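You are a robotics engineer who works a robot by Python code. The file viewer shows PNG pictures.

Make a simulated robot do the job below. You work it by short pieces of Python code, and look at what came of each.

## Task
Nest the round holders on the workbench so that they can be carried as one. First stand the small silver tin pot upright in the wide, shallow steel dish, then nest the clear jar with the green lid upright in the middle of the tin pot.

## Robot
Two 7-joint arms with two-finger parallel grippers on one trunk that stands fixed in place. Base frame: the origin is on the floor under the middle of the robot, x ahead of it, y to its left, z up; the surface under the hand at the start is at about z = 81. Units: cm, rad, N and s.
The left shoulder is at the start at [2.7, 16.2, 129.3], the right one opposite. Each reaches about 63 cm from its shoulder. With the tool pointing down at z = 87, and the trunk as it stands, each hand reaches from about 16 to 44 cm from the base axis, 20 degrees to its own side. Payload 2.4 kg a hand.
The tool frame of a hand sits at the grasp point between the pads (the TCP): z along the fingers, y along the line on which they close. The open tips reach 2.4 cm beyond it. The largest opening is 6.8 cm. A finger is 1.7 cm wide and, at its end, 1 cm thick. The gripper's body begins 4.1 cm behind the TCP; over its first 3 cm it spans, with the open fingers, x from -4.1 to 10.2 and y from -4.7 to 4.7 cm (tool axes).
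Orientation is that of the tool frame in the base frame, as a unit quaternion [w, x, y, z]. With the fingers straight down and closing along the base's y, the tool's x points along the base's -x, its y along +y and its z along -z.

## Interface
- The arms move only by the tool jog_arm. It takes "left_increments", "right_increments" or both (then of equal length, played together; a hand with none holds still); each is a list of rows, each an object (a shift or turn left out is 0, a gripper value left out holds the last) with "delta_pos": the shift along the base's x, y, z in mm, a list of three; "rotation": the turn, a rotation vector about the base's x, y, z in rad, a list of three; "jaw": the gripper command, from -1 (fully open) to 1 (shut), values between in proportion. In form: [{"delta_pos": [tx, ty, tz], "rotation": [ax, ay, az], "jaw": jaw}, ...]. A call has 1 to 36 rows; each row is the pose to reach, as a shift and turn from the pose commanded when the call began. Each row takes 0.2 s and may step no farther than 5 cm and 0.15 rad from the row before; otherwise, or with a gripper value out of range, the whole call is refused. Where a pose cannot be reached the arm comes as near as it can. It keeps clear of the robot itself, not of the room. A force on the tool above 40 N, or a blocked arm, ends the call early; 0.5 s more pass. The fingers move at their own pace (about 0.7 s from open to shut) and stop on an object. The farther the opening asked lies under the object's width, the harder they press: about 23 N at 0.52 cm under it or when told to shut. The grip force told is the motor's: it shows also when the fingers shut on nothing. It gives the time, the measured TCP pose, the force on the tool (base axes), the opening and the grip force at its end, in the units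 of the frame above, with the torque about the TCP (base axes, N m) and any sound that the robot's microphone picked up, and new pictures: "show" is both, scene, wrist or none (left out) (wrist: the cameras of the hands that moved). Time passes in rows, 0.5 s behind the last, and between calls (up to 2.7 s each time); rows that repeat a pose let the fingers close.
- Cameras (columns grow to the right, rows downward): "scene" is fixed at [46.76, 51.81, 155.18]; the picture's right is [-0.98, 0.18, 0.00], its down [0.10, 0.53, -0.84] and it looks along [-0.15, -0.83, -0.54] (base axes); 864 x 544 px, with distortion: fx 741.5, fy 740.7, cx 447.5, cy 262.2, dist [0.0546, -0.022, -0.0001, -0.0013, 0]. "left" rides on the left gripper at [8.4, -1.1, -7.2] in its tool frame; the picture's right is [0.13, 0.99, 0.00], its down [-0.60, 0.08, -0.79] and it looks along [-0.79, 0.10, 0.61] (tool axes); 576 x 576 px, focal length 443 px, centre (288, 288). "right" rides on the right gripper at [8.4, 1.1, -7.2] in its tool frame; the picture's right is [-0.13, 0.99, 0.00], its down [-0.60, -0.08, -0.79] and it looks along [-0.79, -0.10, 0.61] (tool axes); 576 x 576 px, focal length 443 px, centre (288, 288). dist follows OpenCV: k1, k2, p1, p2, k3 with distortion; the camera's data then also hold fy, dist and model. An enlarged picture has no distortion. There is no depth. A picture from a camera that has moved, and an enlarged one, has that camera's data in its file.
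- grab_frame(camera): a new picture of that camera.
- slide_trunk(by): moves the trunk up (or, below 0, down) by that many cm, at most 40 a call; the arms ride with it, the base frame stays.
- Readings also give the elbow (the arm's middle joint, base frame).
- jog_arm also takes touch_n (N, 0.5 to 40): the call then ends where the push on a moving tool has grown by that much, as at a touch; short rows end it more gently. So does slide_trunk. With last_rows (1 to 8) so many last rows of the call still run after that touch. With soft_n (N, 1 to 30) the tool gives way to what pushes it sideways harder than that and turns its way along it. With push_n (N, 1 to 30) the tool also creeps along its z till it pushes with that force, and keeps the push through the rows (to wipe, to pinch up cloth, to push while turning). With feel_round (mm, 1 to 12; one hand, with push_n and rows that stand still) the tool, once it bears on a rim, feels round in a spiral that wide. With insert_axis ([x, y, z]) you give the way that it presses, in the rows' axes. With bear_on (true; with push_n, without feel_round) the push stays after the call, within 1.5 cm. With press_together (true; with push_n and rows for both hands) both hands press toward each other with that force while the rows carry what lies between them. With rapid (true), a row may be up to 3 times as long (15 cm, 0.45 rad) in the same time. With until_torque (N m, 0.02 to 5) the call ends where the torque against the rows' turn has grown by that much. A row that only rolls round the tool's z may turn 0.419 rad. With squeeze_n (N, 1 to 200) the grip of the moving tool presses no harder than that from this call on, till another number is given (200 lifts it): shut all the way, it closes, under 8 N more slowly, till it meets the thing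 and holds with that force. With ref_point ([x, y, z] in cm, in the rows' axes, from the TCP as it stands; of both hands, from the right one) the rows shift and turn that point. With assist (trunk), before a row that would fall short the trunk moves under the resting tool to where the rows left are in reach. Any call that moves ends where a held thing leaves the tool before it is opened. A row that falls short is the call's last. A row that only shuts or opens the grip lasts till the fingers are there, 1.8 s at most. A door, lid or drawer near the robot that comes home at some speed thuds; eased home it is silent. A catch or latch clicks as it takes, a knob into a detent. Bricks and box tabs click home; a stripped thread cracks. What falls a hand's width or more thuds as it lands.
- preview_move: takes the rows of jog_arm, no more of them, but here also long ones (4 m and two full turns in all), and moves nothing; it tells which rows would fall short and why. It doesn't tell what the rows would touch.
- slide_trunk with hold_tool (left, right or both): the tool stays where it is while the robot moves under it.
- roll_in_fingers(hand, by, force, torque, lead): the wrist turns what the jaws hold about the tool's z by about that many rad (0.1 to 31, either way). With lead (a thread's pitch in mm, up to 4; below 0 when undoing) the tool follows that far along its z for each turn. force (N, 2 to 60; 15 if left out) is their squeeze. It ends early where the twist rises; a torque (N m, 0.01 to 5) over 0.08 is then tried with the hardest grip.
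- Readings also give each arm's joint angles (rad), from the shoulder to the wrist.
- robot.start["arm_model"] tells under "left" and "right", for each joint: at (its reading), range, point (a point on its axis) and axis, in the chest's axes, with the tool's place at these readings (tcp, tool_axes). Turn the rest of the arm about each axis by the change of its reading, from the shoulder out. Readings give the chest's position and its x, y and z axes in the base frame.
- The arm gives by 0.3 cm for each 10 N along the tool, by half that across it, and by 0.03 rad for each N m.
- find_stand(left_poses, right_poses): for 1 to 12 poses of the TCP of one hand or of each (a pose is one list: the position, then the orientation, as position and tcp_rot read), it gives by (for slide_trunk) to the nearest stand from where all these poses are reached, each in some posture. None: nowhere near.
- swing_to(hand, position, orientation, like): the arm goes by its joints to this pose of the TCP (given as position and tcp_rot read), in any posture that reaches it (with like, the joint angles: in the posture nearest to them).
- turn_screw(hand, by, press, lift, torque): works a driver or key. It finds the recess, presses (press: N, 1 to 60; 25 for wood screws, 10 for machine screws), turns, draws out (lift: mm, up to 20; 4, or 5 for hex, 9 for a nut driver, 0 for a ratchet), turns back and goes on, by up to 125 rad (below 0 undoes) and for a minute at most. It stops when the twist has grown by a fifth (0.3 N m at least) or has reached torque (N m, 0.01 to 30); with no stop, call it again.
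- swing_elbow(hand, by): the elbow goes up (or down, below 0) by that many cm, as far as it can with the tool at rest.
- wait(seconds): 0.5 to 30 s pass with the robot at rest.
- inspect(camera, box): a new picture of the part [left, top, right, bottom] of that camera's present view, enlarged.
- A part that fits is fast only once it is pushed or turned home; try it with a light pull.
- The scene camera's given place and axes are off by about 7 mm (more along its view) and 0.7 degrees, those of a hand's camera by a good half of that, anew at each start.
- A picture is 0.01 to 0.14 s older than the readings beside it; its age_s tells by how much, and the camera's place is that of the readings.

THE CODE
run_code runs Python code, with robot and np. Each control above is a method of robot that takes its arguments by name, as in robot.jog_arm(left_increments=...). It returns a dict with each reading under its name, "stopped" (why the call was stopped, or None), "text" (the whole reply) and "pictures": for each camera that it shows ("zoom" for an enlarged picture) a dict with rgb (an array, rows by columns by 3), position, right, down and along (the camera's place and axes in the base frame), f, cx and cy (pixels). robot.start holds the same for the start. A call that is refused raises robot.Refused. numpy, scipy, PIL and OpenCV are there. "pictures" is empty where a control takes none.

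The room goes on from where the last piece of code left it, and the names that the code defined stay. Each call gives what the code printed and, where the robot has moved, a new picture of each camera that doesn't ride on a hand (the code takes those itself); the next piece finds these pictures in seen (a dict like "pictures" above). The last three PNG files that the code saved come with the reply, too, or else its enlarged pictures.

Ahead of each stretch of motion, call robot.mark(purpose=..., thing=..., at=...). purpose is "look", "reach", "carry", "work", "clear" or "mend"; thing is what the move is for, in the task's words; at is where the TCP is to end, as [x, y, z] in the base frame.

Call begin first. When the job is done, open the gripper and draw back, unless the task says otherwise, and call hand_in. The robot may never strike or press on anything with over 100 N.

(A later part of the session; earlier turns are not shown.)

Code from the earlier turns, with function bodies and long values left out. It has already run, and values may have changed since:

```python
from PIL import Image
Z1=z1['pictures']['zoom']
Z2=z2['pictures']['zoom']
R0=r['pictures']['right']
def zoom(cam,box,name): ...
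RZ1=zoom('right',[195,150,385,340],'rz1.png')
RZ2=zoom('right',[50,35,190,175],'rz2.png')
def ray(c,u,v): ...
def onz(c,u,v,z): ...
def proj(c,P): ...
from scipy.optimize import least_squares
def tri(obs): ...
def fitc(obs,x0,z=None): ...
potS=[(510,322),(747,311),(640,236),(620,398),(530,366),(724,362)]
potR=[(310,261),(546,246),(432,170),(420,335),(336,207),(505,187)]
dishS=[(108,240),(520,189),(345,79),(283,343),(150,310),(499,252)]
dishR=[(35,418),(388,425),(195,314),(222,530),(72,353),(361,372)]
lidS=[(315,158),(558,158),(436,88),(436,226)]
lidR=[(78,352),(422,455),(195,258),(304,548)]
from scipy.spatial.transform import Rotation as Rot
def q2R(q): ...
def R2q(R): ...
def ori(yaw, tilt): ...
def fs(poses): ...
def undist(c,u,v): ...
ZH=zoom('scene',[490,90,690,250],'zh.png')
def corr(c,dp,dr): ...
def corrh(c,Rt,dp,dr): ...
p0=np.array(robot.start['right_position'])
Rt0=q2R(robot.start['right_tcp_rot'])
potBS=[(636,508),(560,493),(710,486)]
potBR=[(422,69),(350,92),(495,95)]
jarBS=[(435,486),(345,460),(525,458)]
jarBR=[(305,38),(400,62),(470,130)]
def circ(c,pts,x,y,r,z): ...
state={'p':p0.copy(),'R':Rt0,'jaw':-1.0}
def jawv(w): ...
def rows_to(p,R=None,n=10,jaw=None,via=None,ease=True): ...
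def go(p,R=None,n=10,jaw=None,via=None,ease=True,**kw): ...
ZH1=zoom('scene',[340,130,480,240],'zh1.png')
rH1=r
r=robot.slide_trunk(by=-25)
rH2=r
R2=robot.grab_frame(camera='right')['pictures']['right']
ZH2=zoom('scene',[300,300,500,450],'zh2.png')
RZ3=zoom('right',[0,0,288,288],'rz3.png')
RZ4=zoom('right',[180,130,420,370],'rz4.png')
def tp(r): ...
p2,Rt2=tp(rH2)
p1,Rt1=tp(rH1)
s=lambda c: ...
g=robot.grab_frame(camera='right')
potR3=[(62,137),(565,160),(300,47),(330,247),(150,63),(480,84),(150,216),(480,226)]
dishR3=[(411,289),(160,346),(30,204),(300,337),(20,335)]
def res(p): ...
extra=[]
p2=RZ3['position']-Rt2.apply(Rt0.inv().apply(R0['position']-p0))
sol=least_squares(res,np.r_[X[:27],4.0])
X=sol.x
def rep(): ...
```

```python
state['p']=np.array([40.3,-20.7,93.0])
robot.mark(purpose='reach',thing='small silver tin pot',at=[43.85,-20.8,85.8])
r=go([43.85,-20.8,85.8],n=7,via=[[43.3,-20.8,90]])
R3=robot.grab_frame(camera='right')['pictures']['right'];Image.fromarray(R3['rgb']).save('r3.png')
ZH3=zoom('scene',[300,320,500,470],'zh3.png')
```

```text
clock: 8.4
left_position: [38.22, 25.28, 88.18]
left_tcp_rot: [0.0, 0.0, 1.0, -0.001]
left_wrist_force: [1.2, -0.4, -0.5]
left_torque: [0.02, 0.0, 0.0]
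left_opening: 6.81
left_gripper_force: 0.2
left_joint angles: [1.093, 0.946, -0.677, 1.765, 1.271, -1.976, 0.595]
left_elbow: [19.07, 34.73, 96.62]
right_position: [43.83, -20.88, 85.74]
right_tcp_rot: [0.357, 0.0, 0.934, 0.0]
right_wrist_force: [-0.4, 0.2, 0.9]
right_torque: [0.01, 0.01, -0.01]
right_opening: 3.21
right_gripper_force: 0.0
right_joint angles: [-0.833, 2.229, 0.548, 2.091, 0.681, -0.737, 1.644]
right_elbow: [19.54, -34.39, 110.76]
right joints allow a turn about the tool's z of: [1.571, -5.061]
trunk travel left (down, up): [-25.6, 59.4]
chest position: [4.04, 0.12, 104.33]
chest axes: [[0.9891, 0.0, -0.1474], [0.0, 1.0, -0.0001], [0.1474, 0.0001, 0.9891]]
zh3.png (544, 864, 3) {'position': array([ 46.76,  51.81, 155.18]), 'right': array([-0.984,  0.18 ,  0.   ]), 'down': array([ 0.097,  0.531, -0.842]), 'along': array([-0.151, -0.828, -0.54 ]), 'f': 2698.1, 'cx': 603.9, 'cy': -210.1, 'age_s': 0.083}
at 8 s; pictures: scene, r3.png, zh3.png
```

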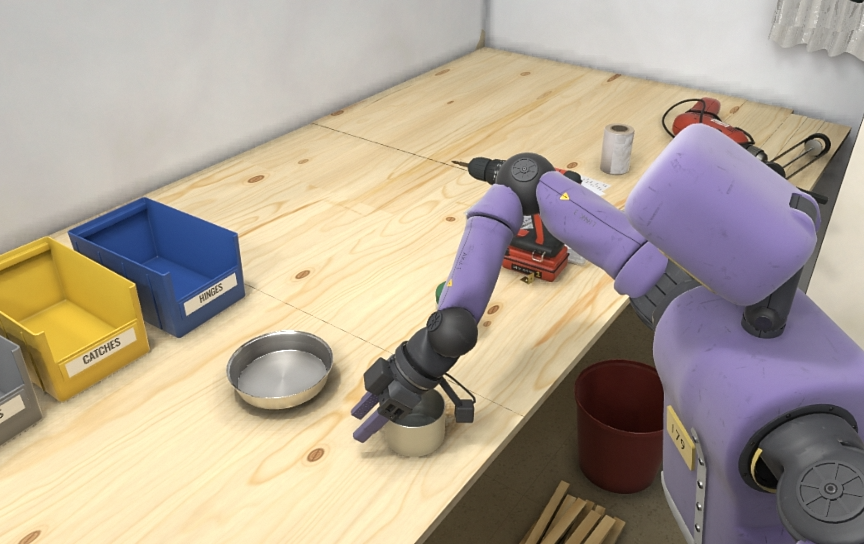

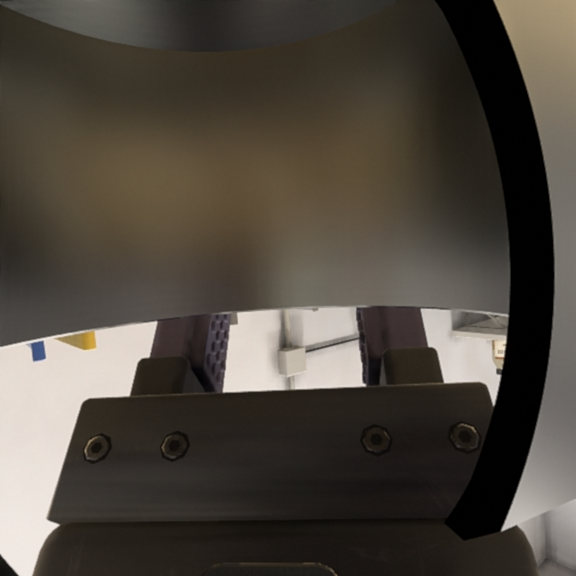

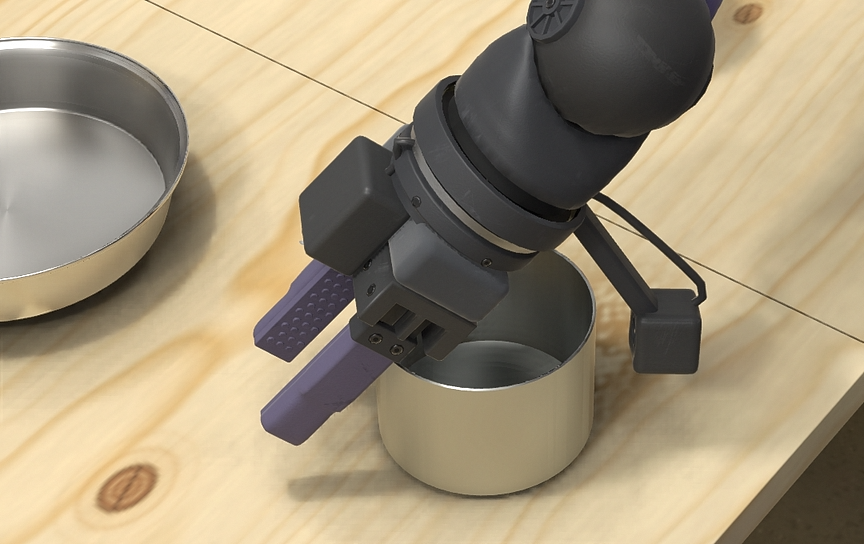

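```python
ZP=zoom('scene',[360,370,490,465],'zp.png')
s=lambda c:corr(c,X[0:3],X[3:6])
print(r['stopped'],[k for k in r.keys()])
print(fitc([(s(ZH3),[(596,305),(480,390),(555,251),(570,358),(420,379),(540,378)])],[37,-20,4,86.3],X[15]))
print(fitc([(s(ZH3),[(490,495),(420,479),(560,473),(384,440),(590,432)])],[37,-20,4,86.3],X[24]))
```

```text
zp.png (544, 864, 3) {'position': array([ 46.76,  51.81, 155.18]), 'right': array([-0.984,  0.18 ,  0.   ]), 'down': array([ 0.097,  0.531, -0.842]), 'along': array([-0.151, -0.828, -0.54 ]), 'f': 4263.8, 'cx': 560.5, 'cy': -619.1, 'age_s': 0.083}
None ['stopped', 'text', 'clock', 'left_position', 'left_tcp_rot', 'left_wrist_force', 'left_torque', 'left_opening', 'left_gripper_force', 'left_joint angles', 'left_elbow', 'right_position', 'right_tcp_rot', 'right_wrist_force', 'right_torque', 'right_opening', 'right_gripper_force', 'right_joint angles', 'right_elbow', "right joints allow a turn about the tool's z of", 'trunk travel left (down, up)', 'chest position', 'chest axes', 'pictures']
(array([ 37.59, -20.95,   4.09]), np.float64(0.06))
(array([ 37.47, -20.99,   3.98]), np.float64(0.02))
at 8 s; pictures: zp.png
```

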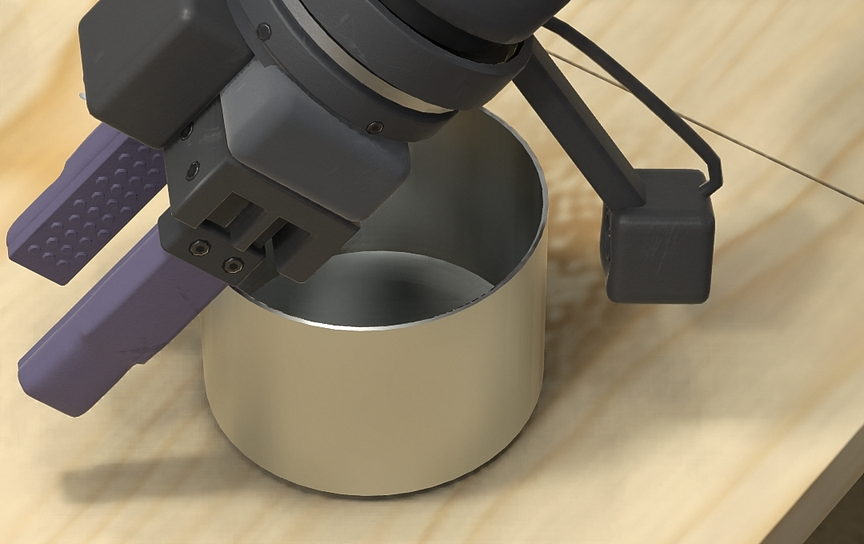

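```python
def hand_pts(w):
    P=[]
    for sg in(-1,1):
        for x in(-0.85,0.85):
            for z in np.linspace(-4.1,2.4,27):
                for t in(0,0.5,1.0 if z>0.5 else 1.4): P.append((x,sg*(w/2+t),z))
    for x in (-1.8,1.8):
        for y in np.linspace(-4.7,4.7,20): P.append((x,y,-4.1))
    for (x,z) in [(9.7,-6.5),(11.3,-8.4),(8.6,-7.2),(7.8,-8.1)]:
        for y in np.linspace(-0.3,2.5,7): P.append((x,y,z))
    return np.array(P)
def wall_clear(P,c,r,ztop):
    d=np.abs(np.hypot(P[:,0]-c[0],P[:,1]-c[1])-r); dz=np.maximum(P[:,2]-ztop,0)
    return np.hypot(d,dz).min()
def path(rows,k=4):
    pr=np.zeros(6)
    for row in rows:
        nx=np.r_[row['delta_pos'],row['rotation']]
        for t in np.linspace(0,1,k+1)[1:]:
            v=pr*(1-t)+nx*t
            yield state['p']+v[:3]/10,Rot.from_rotvec(v[3:])*state['R']
        pr=nx
potc=np.array([37.55,-20.95]);yaw=-15;a=np.radians(yaw)
hv=np.array([np.cos(a),np.sin(a)]);lv=np.array([-np.sin(a),np.cos(a)])
G=np.r_[potc+4.03*lv-0.35*hv,85.8];print(G)
pre=G+np.r_[-0.5*hv,4.7]
via=[[43.2,-20.8,91.5],[40.3,-19,93]]
rows=rows_to(pre,ori(yaw,42),n=9,via=via)
cl=[wall_clear(p+R.apply(hand_pts(3.2)),potc,4.05,86.35) for p,R in path(rows)];print(np.round(cl,1))
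pv=robot.preview_move(right_increments=rows)['text'];print(pv)
if min(cl)>0.45 and 'every row' in pv:
    robot.mark(purpose='mend',thing='small silver tin pot',at=[float(v) for v in pre])
    r=go(pre,ori(yaw,42),n=9,via=via)
    R4=robot.grab_frame(camera='right')['pictures']['right'];Image.fromarray(R4['rgb']).save('r4.png')
    RZ5=zoom('right',[0,0,320,320],'rz5.png');rH4=r
    ZH4=zoom('scene',[340,340,520,470],'zh4.png')
```

```text
[ 38.255 -16.967  85.8  ]
[0.7 0.8 0.9 0.9 1.  1.1 1.3 1.6 1.7 1.9 2.  2.2 2.2 2.3 2.3 2.4 2.4 2.5 2.7 2.8 2.9 2.9 3.  3.1 3.1 3.  2.9 2.8 2.7 2.7 2.6 2.5 2.5 2.4 2.4 2.4]
every row is in reach
clock: 10.5
left_position: [38.22, 25.31, 88.16]
left_tcp_rot: [0.0, 0.0, 1.0, -0.001]
left_wrist_force: [-0.2, -0.1, -0.8]
left_torque: [0.0, 0.0, -0.01]
left_opening: 6.81
left_gripper_force: 0.0
left_joint angles: [1.093, 0.946, -0.679, 1.763, 1.271, -1.976, 0.595]
left_elbow: [19.07, 34.73, 96.62]
right_position: [37.72, -16.88, 90.52]
right_tcp_rot: [0.356, 0.12, 0.926, -0.047]
right_wrist_force: [-0.5, 0.4, -0.7]
right_torque: [0.0, 0.0, 0.01]
right_opening: 3.21
right_gripper_force: 0.1
right_joint angles: [-0.689, 2.354, 0.675, 2.428, 0.881, -1.197, 2.021]
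right_elbow: [20.18, -31.71, 114.84]
right joints allow a turn about the tool's z of: [1.222, -5.061]
trunk travel left (down, up): [-25.6, 59.4]
chest position: [4.02, 0.16, 104.34]
chest axes: [[0.9891, -0.0001, -0.1471], [0.0, 1.0, -0.0005], [0.1471, 0.0005, 0.9891]]
rz5.png (576, 576, 3) {'position': array([ 27.38, -13.07,  90.3 ]), 'right': array([0.347, 0.934, 0.084]), 'down': array([-0.1  , -0.052,  0.994]), 'along': array([ 0.932, -0.353,  0.075]), 'f': 797.4, 'cx': 518.4, 'cy': 518.4, 'age_s': 0.042}
zh4.png (544, 864, 3) {'position': array([ 46.76,  51.81, 155.18]), 'right': array([-0.984,  0.18 ,  0.   ]), 'down': array([ 0.097,  0.531, -0.842]), 'along': array([-0.151, -0.828, -0.54 ]), 'f': 3118.2, 'cx': 504.9, 'cy': -327.1, 'age_s': 0.056}
at 11 s; pictures: scene, r4.png, rz5.png, zh4.png
```

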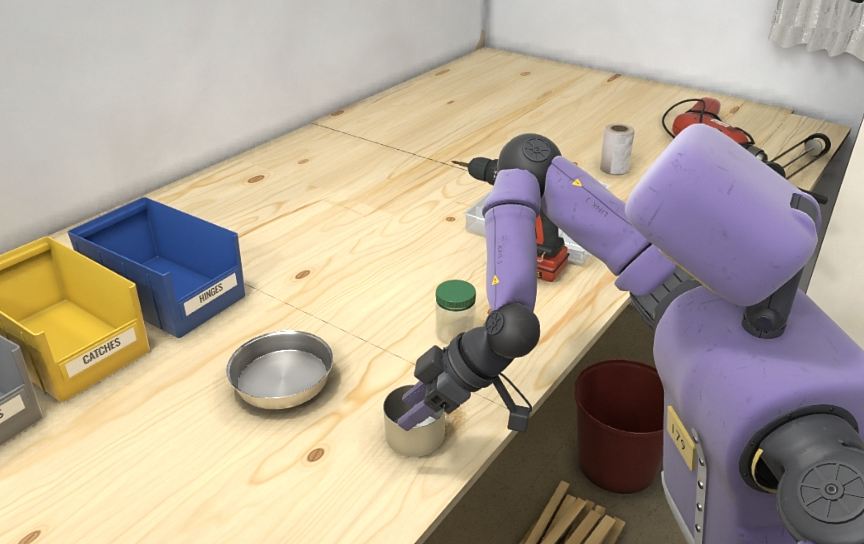

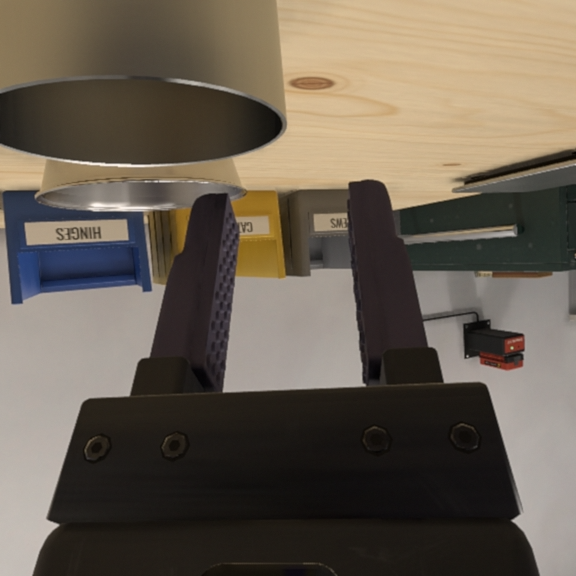

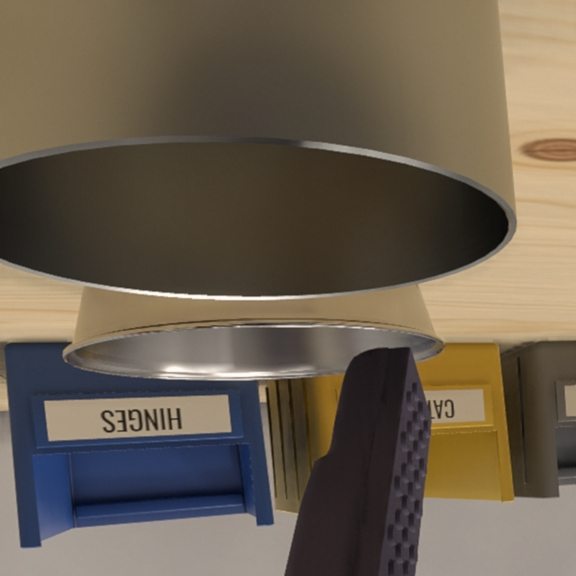

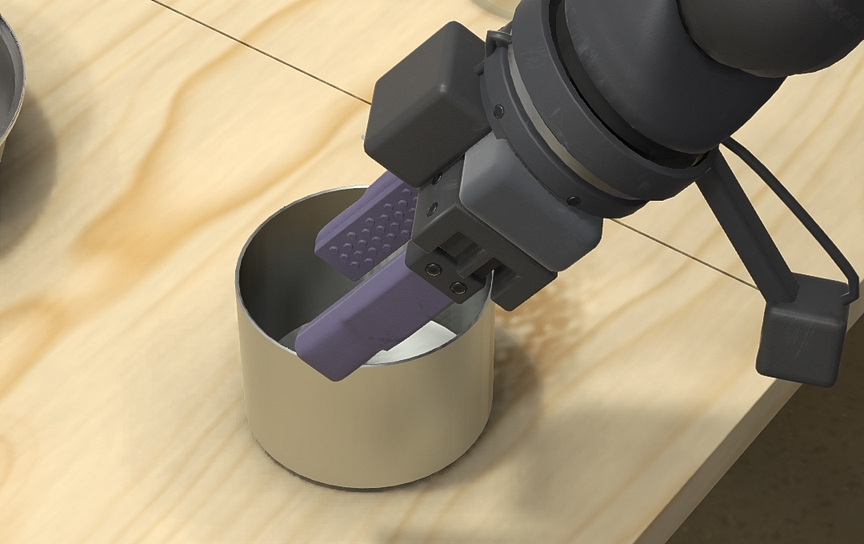

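```python
p4,Rt4=tp(rH4)
h=lambda c,Rt:corrh(c,Rt,X[6:9],X[9:12])
potR5=[(517,222),(220,135),(250,300),(0,161),(0,260),(400,153),(420,283),(100,288)]
f1=fitc([(h(RZ5,Rt4),potR5)],[37,-20,4,86.3],X[15]);print(f1)
potS4=[(236,280),(350,186),(400,364),(270,338),(470,332),(270,219)]
print(fitc([(s(ZH4),potS4)],[37,-20,4,86.3],X[15]))
rows=rows_to(G,n=6)
print(min(wall_clear(p+R.apply(hand_pts(3.2)),f1[0][:2],4.03,86.35) for p,R in path(rows)))
if np.linalg.norm(f1[0][:2]-potc)<0.35:
    potc=(f1[0][:2]+potc)/2;G=np.r_[potc+4.0*lv-0.35*hv,85.8]
    robot.mark(purpose='reach',thing='small silver tin pot',at=[float(v) for v in G])
    r=go(G,n=6,touch_n=6)
    R5=robot.grab_frame(camera='right')['pictures']['right'];Image.fromarray(R5['rgb']).save('r5.png')
    ZH5=zoom('scene',[340,340,520,470],'zh5.png')
```

```text
(array([ 37.68, -21.13,   4.12]), np.float64(0.07))
(array([ 37.48, -20.89,   4.09]), np.float64(0.05))
0.5788241707662399
clock: 13.0
left_position: [38.22, 25.31, 88.15]
left_tcp_rot: [0.0, 0.0, 1.0, -0.001]
left_wrist_force: [-0.3, -0.5, 0.3]
left_torque: [-0.01, -0.01, 0.04]
left_opening: 6.81
left_gripper_force: 0.0
left_joint angles: [1.093, 0.946, -0.677, 1.763, 1.271, -1.976, 0.595]
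left_elbow: [19.07, 34.73, 96.62]
right_position: [38.25, -17.13, 85.83]
right_tcp_rot: [0.355, 0.12, 0.926, -0.047]
right_wrist_force: [-0.1, 0.5, 0.0]
right_torque: [0.03, -0.03, 0.02]
right_opening: 3.21
right_gripper_force: 0.1
right_joint angles: [-0.885, 2.393, 0.637, 2.361, 0.677, -1.19, 2.129]
right_elbow: [22.58, -31.44, 111.82]
right joints allow a turn about the tool's z of: [1.047, -5.236]
trunk travel left (down, up): [-25.6, 59.4]
chest position: [4.03, 0.16, 104.34]
chest axes: [[0.9891, -0.0001, -0.1472], [0.0, 1.0, -0.0005], [0.1472, 0.0005, 0.9891]]
zh5.png (544, 864, 3) {'position': array([ 46.76,  51.81, 155.18]), 'right': array([-0.984,  0.18 ,  0.   ]), 'down': array([ 0.097,  0.531, -0.842]), 'along': array([-0.151, -0.828, -0.54 ]), 'f': 3118.2, 'cx': 504.9, 'cy': -327.1, 'age_s': 0.065}
at 13 s; pictures: scene, r5.png, zh5.png
```

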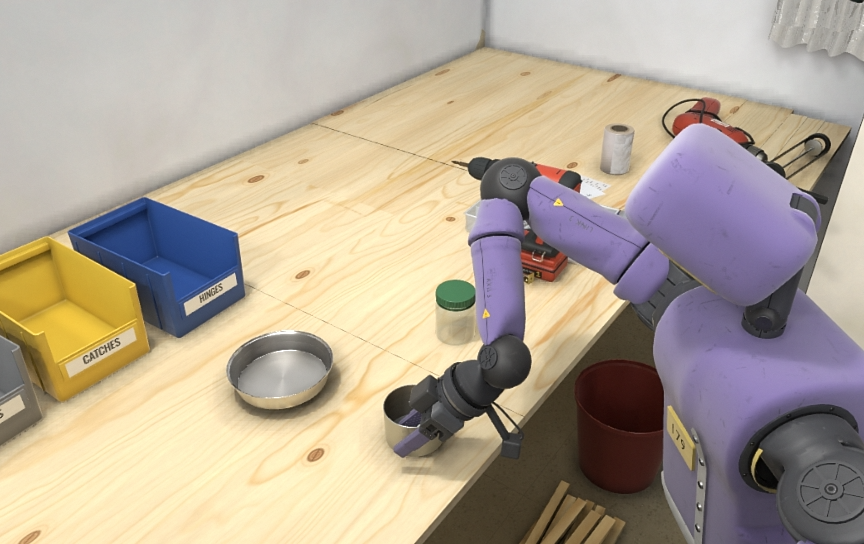

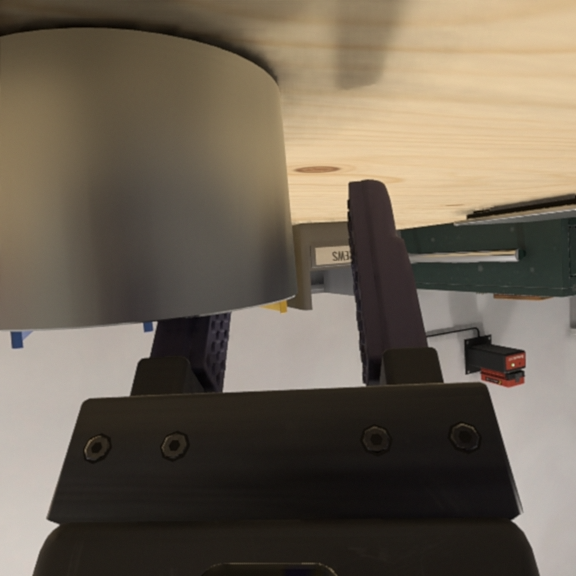

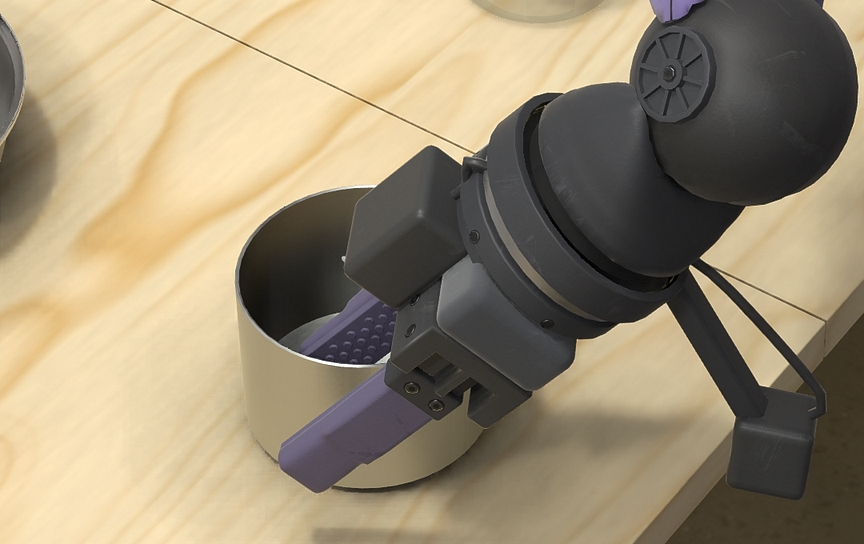

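```python
r=robot.jog_arm(right_increments=[{'jaw':1.0}]);print(r['text'])
R6=robot.grab_frame(camera='right')['pictures']['right'];Image.fromarray(R6['rgb']).save('r6.png')
ZH6=zoom('scene',[340,340,520,470],'zh6.png');rH6=r
```

```text
clock: 13.5
left_position: [38.22, 25.31, 88.15]
left_tcp_rot: [0.0, 0.0, 1.0, -0.001]
left_wrist_force: [-0.2, -0.3, 0.2]
left_mean force: [-0.26, -0.38, -0.03]
left_torque: [-0.01, 0.02, 0.0]
left_opening: 6.81
left_gripper_force: 0.1
left_joint angles: [1.093, 0.946, -0.677, 1.763, 1.271, -1.976, 0.595]
left_elbow: [19.07, 34.73, 96.62]
right_position: [38.25, -17.17, 85.88]
right_tcp_rot: [0.355, 0.119, 0.926, -0.047]
right_wrist_force: [0.4, -0.5, -0.1]
right_mean force: [0.33, 0.09, 0.06]
right_torque: [0.0, 0.01, 0.01]
right_opening: 0.75
right_gripper_force: 22.6
right_joint angles: [-0.883, 2.393, 0.637, 2.361, 0.681, -1.189, 2.126]
right_elbow: [22.53, -31.64, 111.89]
right joints allow a turn about the tool's z of: [1.047, -5.236]
trunk travel left (down, up): [-25.6, 59.4]
chest position: [4.02, 0.16, 104.34]
chest axes: [[0.9891, -0.0001, -0.1471], [0.0, 1.0, -0.0004], [0.1471, 0.0004, 0.9891]]
zh6.png (544, 864, 3) {'position': array([ 46.76,  51.81, 155.18]), 'right': array([-0.984,  0.18 ,  0.   ]), 'down': array([ 0.097,  0.531, -0.842]), 'along': array([-0.151, -0.828, -0.54 ]), 'f': 3118.2, 'cx': 504.9, 'cy': -327.1, 'age_s': 0.083}
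at 14 s; pictures: scene, r6.png, zh6.png
```

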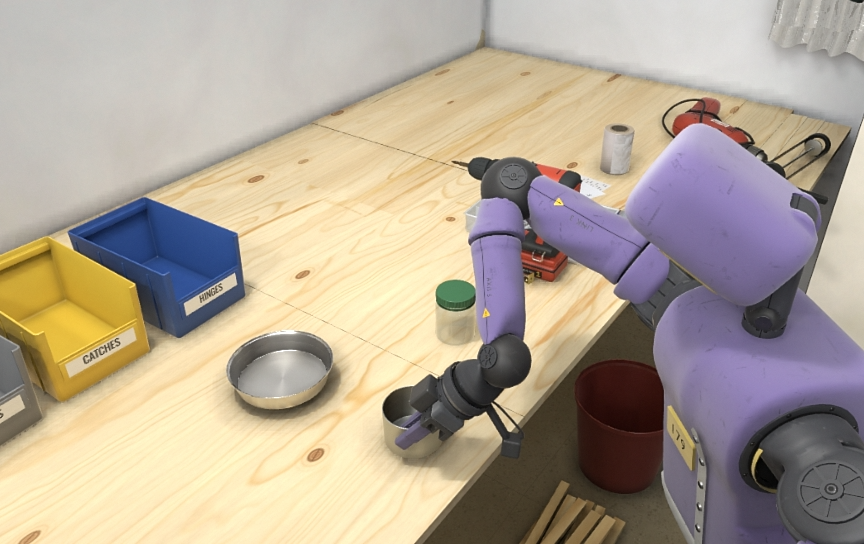

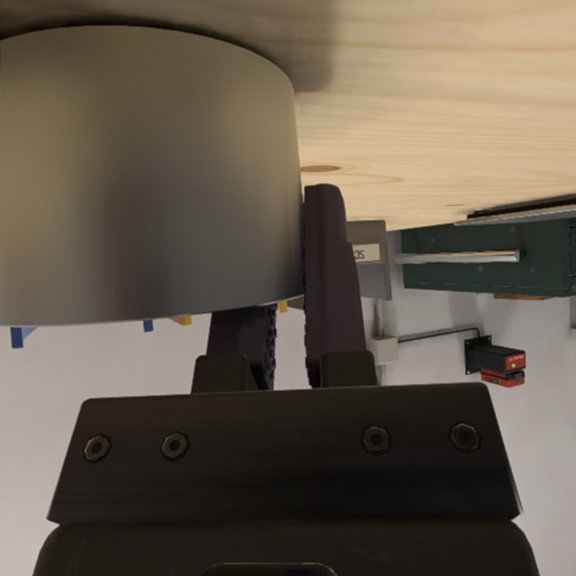

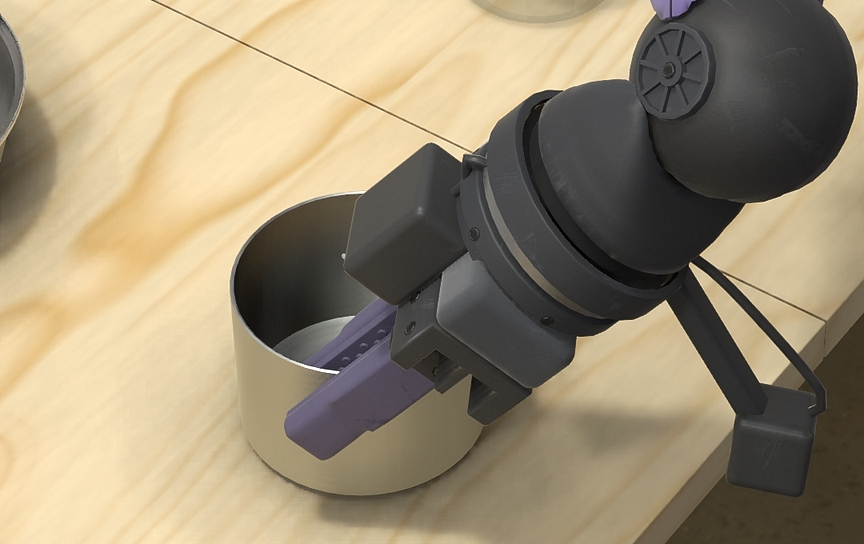

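```python
fp=fitc([(s(ZH6),[(231,286),(345,191),(330,372),(265,345),(265,226)])],[37,-20,4,86.3],X[15]);print(fp)
off=np.array([37.8,-20.8])-state['p'][:2];print(off)
dishc=X[16:18].copy()
T=np.r_[dishc-off,90.8]
via=[np.r_[state['p'][:2],93],np.r_[(state['p'][:2]+T[:2])/2,93.5],np.r_[T[:2],94]]
rows=rows_to(T,n=14,via=via)
for p,R in path(rows,1): print((p).round(1),round(np.linalg.norm(p[:2]+off-dishc),1),round(p[2]-4.95-X[19],1))
pv=robot.preview_move(right_increments=rows)['text'];print(pv)
if 'every row' in pv:
    robot.mark(purpose='carry',thing='small silver tin pot',at=[float(T[0]),float(T[1]),86.9])
    r=go(T,n=14,via=via);rH7=r
    R7=robot.grab_frame(camera='right')['pictures']['right'];Image.fromarray(R7['rgb']).save('r7.png')
    ZH7=zoom('scene',[190,270,400,420],'zh7.png')
```

```text
(array([ 37.63, -20.64,   4.11]), np.float64(0.07))
[-0.512 -3.714]
[ 38.3 -17.1  86.2] 21.9 -3.6
[ 38.5 -17.2  87.3] 21.7 -2.5
[ 39.  -17.6  88.7] 21.1 -1.1
[ 40.1 -18.5  90.1] 19.7 0.3
[ 41.9 -19.8  91.4] 17.4 1.6
[ 44.3 -21.7  92.3] 14.4 2.5
[ 47.  -23.8  92.8] 11.0 3.0
[ 49.7 -25.9  93.1] 7.5 3.2
[ 52.1 -27.8  92.9] 4.5 3.1
[ 53.9 -29.2  92.6] 2.2 2.8
[ 55. -30.  92.] 0.8 2.2
[ 55.5 -30.4  91.4] 0.2 1.6
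[ 55.6 -30.5  91. ] 0.0 1.2
[ 55.6 -30.5  90.8] 0.0 1.0
every row is in reach
clock: 17.1
left_position: [38.22, 25.27, 88.17]
left_tcp_rot: [0.0, 0.0, 1.0, -0.001]
left_wrist_force: [0.5, 0.4, -0.9]
left_torque: [-0.01, 0.02, 0.02]
left_opening: 6.81
left_gripper_force: 0.1
left_joint angles: [1.091, 0.948, -0.677, 1.766, 1.272, -1.976, 0.597]
left_elbow: [19.07, 34.73, 96.62]
right_position: [55.64, -30.54, 90.91]
right_tcp_rot: [0.355, 0.119, 0.926, -0.046]
right_wrist_force: [-0.8, -0.6, -0.5]
right_torque: [0.0, 0.0, 0.0]
right_opening: 0.74
right_gripper_force: 22.5
right_joint angles: [-0.967, 2.426, 0.665, 1.237, 1.511, -0.595, 0.92]
right_elbow: [23.2, -30.65, 110.83]
right joints allow a turn about the tool's z of: [2.094, -3.84]
trunk travel left (down, up): [-25.6, 59.4]
chest position: [4.0, -0.09, 104.38]
chest axes: [[0.989, 0.0, -0.1478], [0.0, 1.0, 0.0], [0.1478, 0.0, 0.989]]
zh7.png (544, 864, 3) {'position': array([ 46.76,  51.81, 155.18]), 'right': array([-0.984,  0.18 ,  0.   ]), 'down': array([ 0.097,  0.531, -0.842]), 'along': array([-0.151, -0.828, -0.54 ]), 'f': 2693.7, 'cx': 982.1, 'cy': -28.3, 'age_s': 0.072}
at 17 s; pictures: scene, r7.png, zh7.png
```

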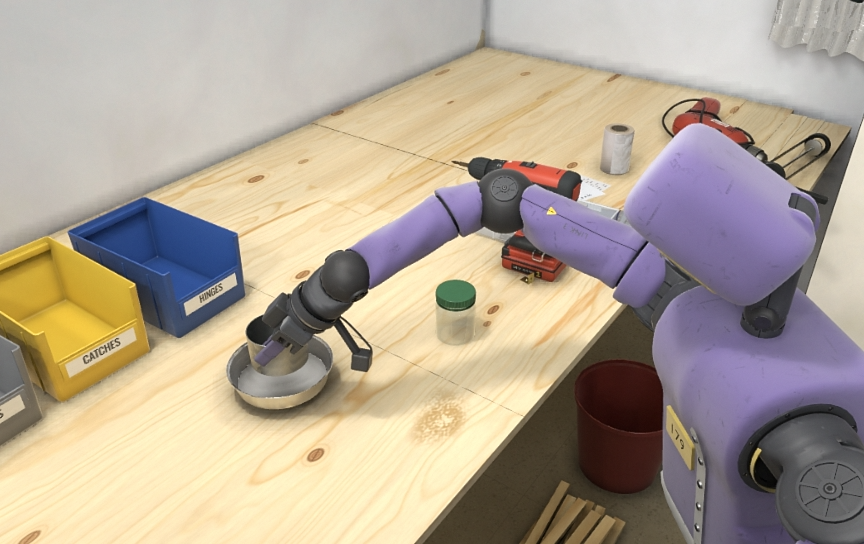

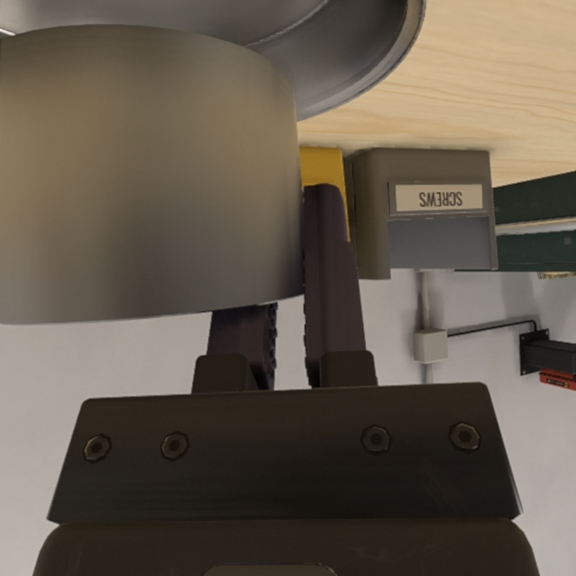

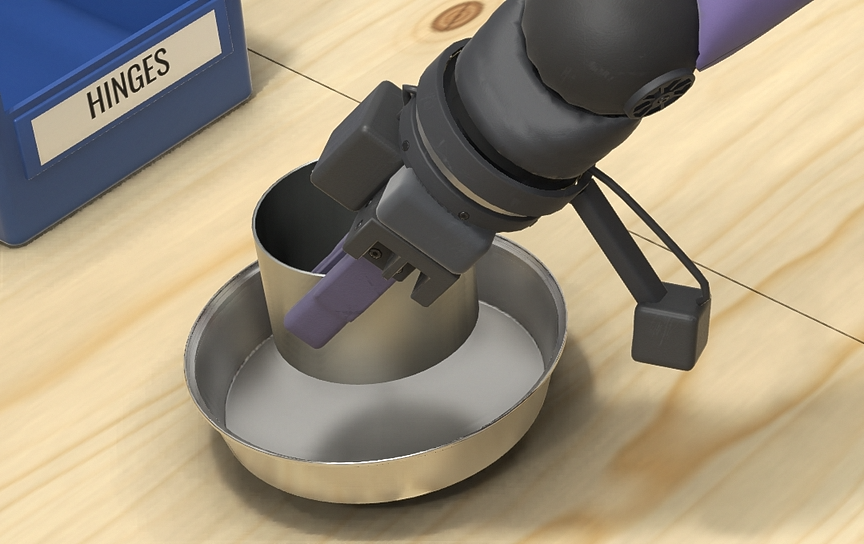

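```python
dz=90.85-85.85
fb=fitc([(s(ZH7),[(362,384),(300,371),(440,364),(276,345),(477,322)])],[55,-34,4,86],X[24]+dz);print('pot base',fb)
fd=fitc([(s(ZH7),[(184,360),(567,316),(350,463),(222,432),(549,372),(520,246),(230,283)])],[55,-34,7.5,86],X[19]);print('dish',fd)
if np.linalg.norm(fb[0][:2]-fd[0][:2])<0.6:
    r=go([T[0],T[1],86.2],n=12,ease=False,touch_n=2.5);rH8=r
    R8=robot.grab_frame(camera='right')['pictures']['right'];Image.fromarray(R8['rgb']).save('r8.png')
    ZH8=zoom('scene',[190,280,400,430],'zh8.png')
```

```text
pot base (array([ 55.07, -34.14,   4.01]), np.float64(0.04))
dish (array([ 55.14, -34.26,   7.43]), np.float64(0.11))
clock: 19.8
left_position: [38.23, 25.27, 88.16]
left_tcp_rot: [0.0, 0.0, 1.0, -0.001]
left_wrist_force: [0.3, -0.3, 0.3]
left_torque: [0.0, 0.0, 0.0]
left_opening: 6.81
left_gripper_force: 0.0
left_joint angles: [1.091, 0.948, -0.677, 1.766, 1.272, -1.976, 0.597]
left_elbow: [19.07, 34.73, 96.62]
right_position: [55.66, -30.46, 87.33]
right_tcp_rot: [0.355, 0.12, 0.926, -0.047]
right_wrist_force: [1.1, -1.4, 0.4]
right_torque: [-0.03, 0.04, 0.01]
right_opening: 0.74
right_gripper_force: 23.4
right_joint angles: [-1.056, 2.45, 0.635, 1.218, 1.426, -0.513, 1.03]
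right_elbow: [24.01, -30.44, 109.08]
right joints allow a turn about the tool's z of: [1.92, -4.014]
trunk travel left (down, up): [-25.7, 59.3]
chest position: [3.99, -0.09, 104.38]
chest axes: [[0.989, 0.0, -0.1477], [0.0, 1.0, 0.0], [0.1477, 0.0, 0.989]]
stopped in row 11 (right hand): the force on the tool changed by as much as was asked; the commanded pose now lies on the row's line, as far along as the tool got
zh8.png (544, 864, 3) {'position': array([ 46.76,  51.81, 155.18]), 'right': array([-0.984,  0.18 ,  0.   ]), 'down': array([ 0.097,  0.531, -0.842]), 'along': array([-0.151, -0.828, -0.54 ]), 'f': 2692.2, 'cx': 981.7, 'cy': -64.3, 'age_s': 0.093}
at 20 s; pictures: scene, r8.png, zh8.png
```

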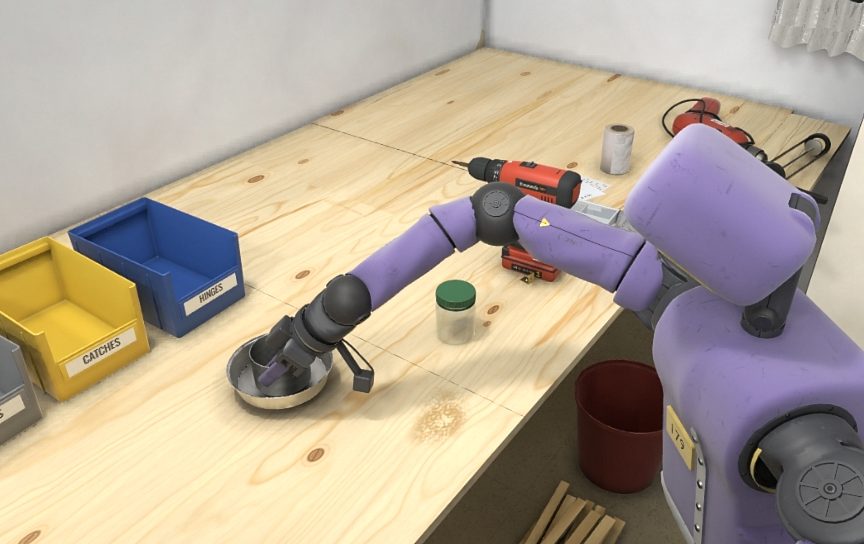

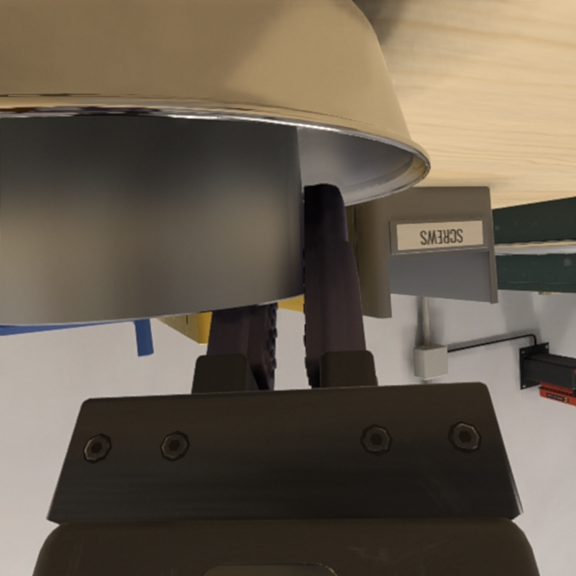

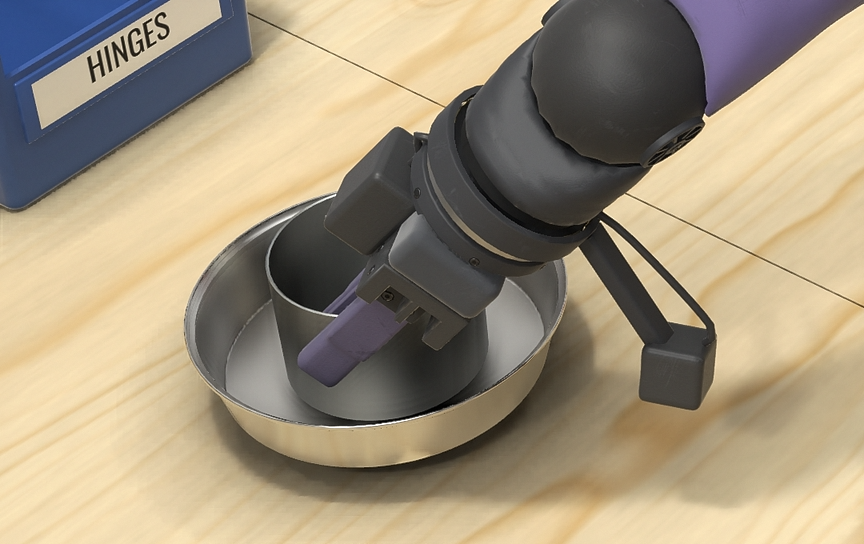

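```python
w=robot.wait(seconds=1.0);print(w['text'])
ZH8b=zoom('scene',[230,340,340,415],'zh8b.png')
```

```text
clock: 20.8
left_position: [38.22, 25.27, 88.17]
left_tcp_rot: [0.0, 0.0, 1.0, -0.001]
left_wrist_force: [-0.8, 0.2, 0.3]
left_mean force: [-0.15, 0.0, -0.19]
left_torque: [-0.03, 0.02, 0.0]
left_opening: 6.81
left_gripper_force: 0.2
left_joint angles: [1.091, 0.948, -0.677, 1.766, 1.272, -1.976, 0.597]
left_elbow: [19.07, 34.73, 96.62]
right_position: [55.66, -30.47, 87.34]
right_tcp_rot: [0.355, 0.12, 0.926, -0.047]
right_wrist_force: [0.4, -0.3, -0.6]
right_mean force: [-0.25, 0.14, 0.12]
right_torque: [0.0, 0.02, -0.02]
right_opening: 0.74
right_gripper_force: 22.9
right_joint angles: [-1.054, 2.449, 0.635, 1.218, 1.426, -0.511, 1.03]
right_elbow: [24.01, -30.44, 109.08]
trunk travel left (down, up): [-25.7, 59.3]
chest position: [3.99, -0.09, 104.38]
chest axes: [[0.989, 0.0, -0.1478], [0.0, 1.0, 0.0], [0.1478, 0.0, 0.989]]
zh8b.png (544, 864, 3) {'position': array([ 46.76,  51.81, 155.18]), 'right': array([-0.984,  0.18 ,  0.   ]), 'down': array([ 0.097,  0.531, -0.842]), 'along': array([-0.151, -0.828, -0.54 ]), 'f': 5381.4, 'cx': 1604.7, 'cy': -562.1, 'age_s': 0.095}
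at 21 s; pictures: scene, zh8b.png
```

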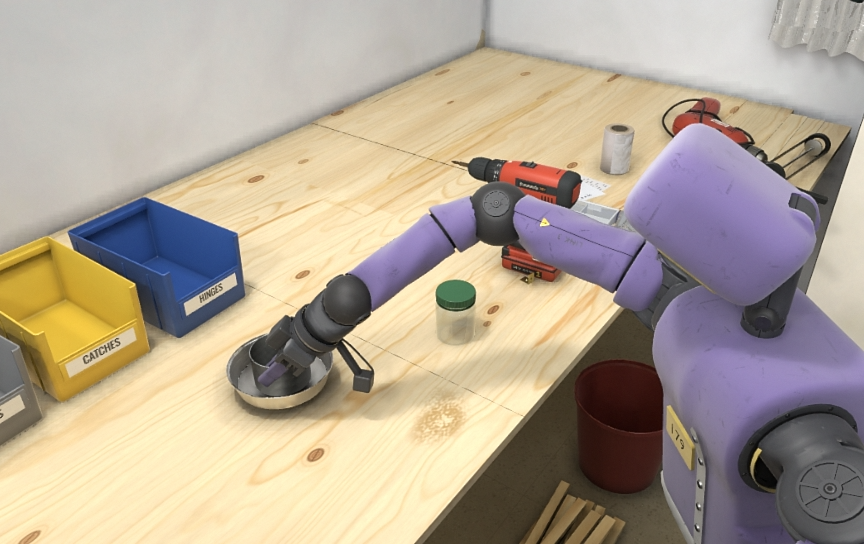

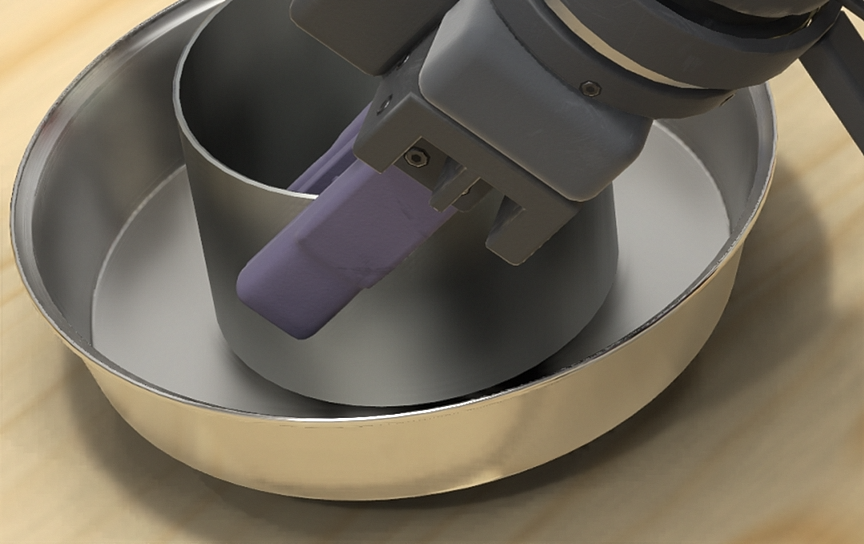

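```python
jarc=X[20:22].copy();jy=-25;a=np.radians(jy)
hj=np.array([np.cos(a),np.sin(a)]);lj=np.array([-np.sin(a),np.cos(a)])
GJ=np.r_[jarc-0.67*hj,89.35];preJ=GJ+np.r_[-2.5*hj,4.2];print(GJ,preJ)
up=[{'delta_pos':[0,0,float(z)],'jaw':jawv(2.8)} for z in (4,14,28,46)]
st=state['p'].copy();state['p']=st+[0,0,4.6]
via=[st+[0,0,11],np.r_[preJ[:2]+[6,2],99]]
N=16;rest=[]
pts=[state['p']]+via+[preJ];rv=(ori(jy,42)*state['R'].inv()).as_rotvec()
for i in range(1,N+1):
    t=i/N;u=np.sin(t*np.pi/2)*0.6+0.4*t*t*(3-2*t)
    q=list(pts)
    while len(q)>1: q=[q[k]*(1-u)+q[k+1]*u for k in range(len(q)-1)]
    rest.append({'delta_pos':[float(v) for v in (q[0]-st)*10],'rotation':[float(v) for v in rv*u],'jaw':-1.0 if i>1 else jawv(2.8)})
state['p']=st;rows=up+rest
print(np.array([st+np.array(x['delta_pos'])/10 for x in rows]).round(1))
pv=robot.preview_move(right_increments=rows)['text'];print(pv)
c1=min(wall_clear(p+R.apply(hand_pts(6.8)),jarc,rr,89.4) for p,R in path(rows) for rr in (1,2,3.1));print(c1)
if 'every row' in pv and c1>1:
    robot.mark(purpose='clear',thing='small silver tin pot',at=[float(v) for v in st+[0,0,4.6]])
    r=robot.jog_arm(right_increments=[{'jaw':jawv(2.8)}]);print(r['right_opening'],r['stopped'])
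    if r['right_opening']>2.3:
        robot.mark(purpose='reach',thing='clear jar with the green lid',at=[float(v) for v in GJ])
        r=robot.jog_arm(right_increments=rows);print(r['text']);rH9=r
        state['p']=preJ.copy();state['R']=ori(jy,42)
        R9=robot.grab_frame(camera='right')['pictures']['right'];Image.fromarray(R9['rgb']).save('r9.png')
        ZH9=zoom('scene',[400,230,560,350],'zh9.png')
        ZD9=zoom('scene',[215,320,345,415],'zd9.png')
```

```text
[ 27.523 -41.402  89.35 ] [ 25.257 -40.345  93.55 ]
[[ 55.7 -30.5  87.7]
 [ 55.7 -30.5  88.7]
 [ 55.7 -30.5  90.1]
 [ 55.7 -30.5  91.9]
 [ 55.4 -30.6  93.1]
 [ 54.4 -30.9  94.2]
 [ 52.8 -31.4  95.2]
 [ 50.5 -32.1  96.1]
 [ 47.6 -33.1  96.7]
 [ 44.3 -34.1  97.1]
 [ 40.9 -35.2  97.2]
 [ 37.5 -36.3  97.1]
 [ 34.4 -37.3  96.8]
 [ 31.7 -38.2  96.3]
 [ 29.5 -39.   95.7]
 [ 27.8 -39.5  95.1]
 [ 26.6 -39.9  94.5]
 [ 25.8 -40.2  94. ]
 [ 25.4 -40.3  93.7]
 [ 25.3 -40.3  93.6]]
every row is in reach
Traceback (most recent call last):
  File "code20", line 18, in <module>
    c1=min(wall_clear(p+R.apply(hand_pts(6.8)),jarc,rr,89.4) for p,R in path(rows) for rr in (1,2,3.1));print(c1)
  File "code20", line 18, in <genexpr>
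    c1=min(wall_clear(p+R.apply(hand_pts(6.8)),jarc,rr,89.4) for p,R in path(rows) for rr in (1,2,3.1));print(c1)
                                                                        ~~~~^^^^^^
  File "code14", line 19, in path
    nx=np.r_[row['delta_pos'],row['rotation']]
                              ~~~^^^^^^^^^^^^
KeyError: 'rotation'
at 21 s; pictures: scene
```

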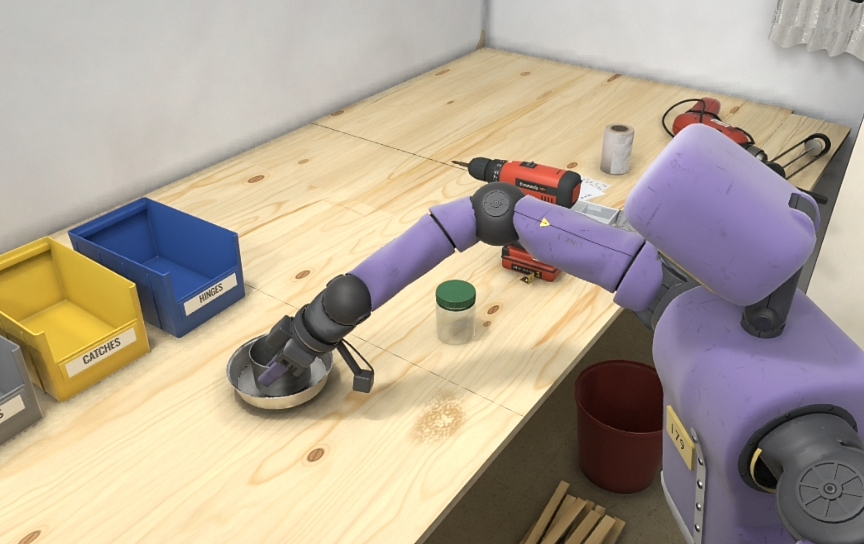

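```python
for x in rows: x.setdefault('rotation',[0.0,0.0,0.0])
c1=min(wall_clear(p+R.apply(hand_pts(6.8)),jarc,rr,89.4) for p,R in path(rows) for rr in (1,2,3.1));print(c1)
if c1>1:
    robot.mark(purpose='clear',thing='small silver tin pot',at=[float(v) for v in st])
    r=robot.jog_arm(right_increments=[{'jaw':jawv(2.8)}]);print(r['right_opening'],r['stopped'])
    if r['right_opening']>2.3:
        robot.mark(purpose='reach',thing='clear jar with the green lid',at=[float(v) for v in GJ])
        r=robot.jog_arm(right_increments=rows);print(r['text']);rH9=r
        state['p']=preJ.copy();state['R']=ori(jy,42)
        R9=robot.grab_frame(camera='right')['pictures']['right'];Image.fromarray(R9['rgb']).save('r9.png')
        ZH9=zoom('scene',[400,230,560,350],'zh9.png')
        ZD9=zoom('scene',[215,320,345,415],'zd9.png')
```

```text
2.032053378504553
2.83 None
clock: 25.7
left_position: [38.04, 25.17, 88.23]
left_tcp_rot: [0.0, 0.0, 1.0, -0.001]
left_wrist_force: [-0.5, 0.1, -0.1]
left_torque: [0.03, 0.0, 0.04]
left_opening: 6.81
left_gripper_force: 0.0
left_joint angles: [1.094, 0.942, -0.681, 1.756, 1.267, -1.974, 0.59]
left_elbow: [19.16, 34.37, 96.91]
right_position: [25.08, -40.35, 93.69]
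right_tcp_rot: [0.348, 0.203, 0.912, -0.076]
right_wrist_force: [-0.7, 0.3, -0.2]
right_torque: [0.0, 0.0, 0.0]
right_opening: 6.79
right_gripper_force: 0.0
right_joint angles: [-0.286, 0.764, 1.173, 2.403, 1.009, -1.773, 0.344]
right_elbow: [-0.04, -34.27, 89.66]
right joints allow a turn about the tool's z of: [2.793, -3.665]
trunk travel left (down, up): [-25.7, 59.3]
chest position: [3.86, 0.05, 104.39]
chest axes: [[0.9894, 0.0, -0.1455], [0.0, 1.0, 0.0005], [0.1455, -0.0005, 0.9894]]
zh9.png (544, 864, 3) {'position': array([ 46.76,  51.81, 155.18]), 'right': array([-0.984,  0.18 ,  0.   ]), 'down': array([ 0.097,  0.531, -0.842]), 'along': array([-0.151, -0.828, -0.54 ]), 'f': 3360.6, 'cx': 284.7, 'cy': 145.8, 'age_s': 0.095}
zd9.png (544, 864, 3) {'position': array([ 46.76,  51.81, 155.18]), 'right': array([-0.984,  0.18 ,  0.   ]), 'down': array([ 0.097,  0.531, -0.842]), 'along': array([-0.151, -0.828, -0.54 ]), 'f': 4252.6, 'cx': 1386.9, 'cy': -330.1, 'age_s': 0.095}
at 26 s; pictures: scene, r9.png, zh9.png, zd9.png
```

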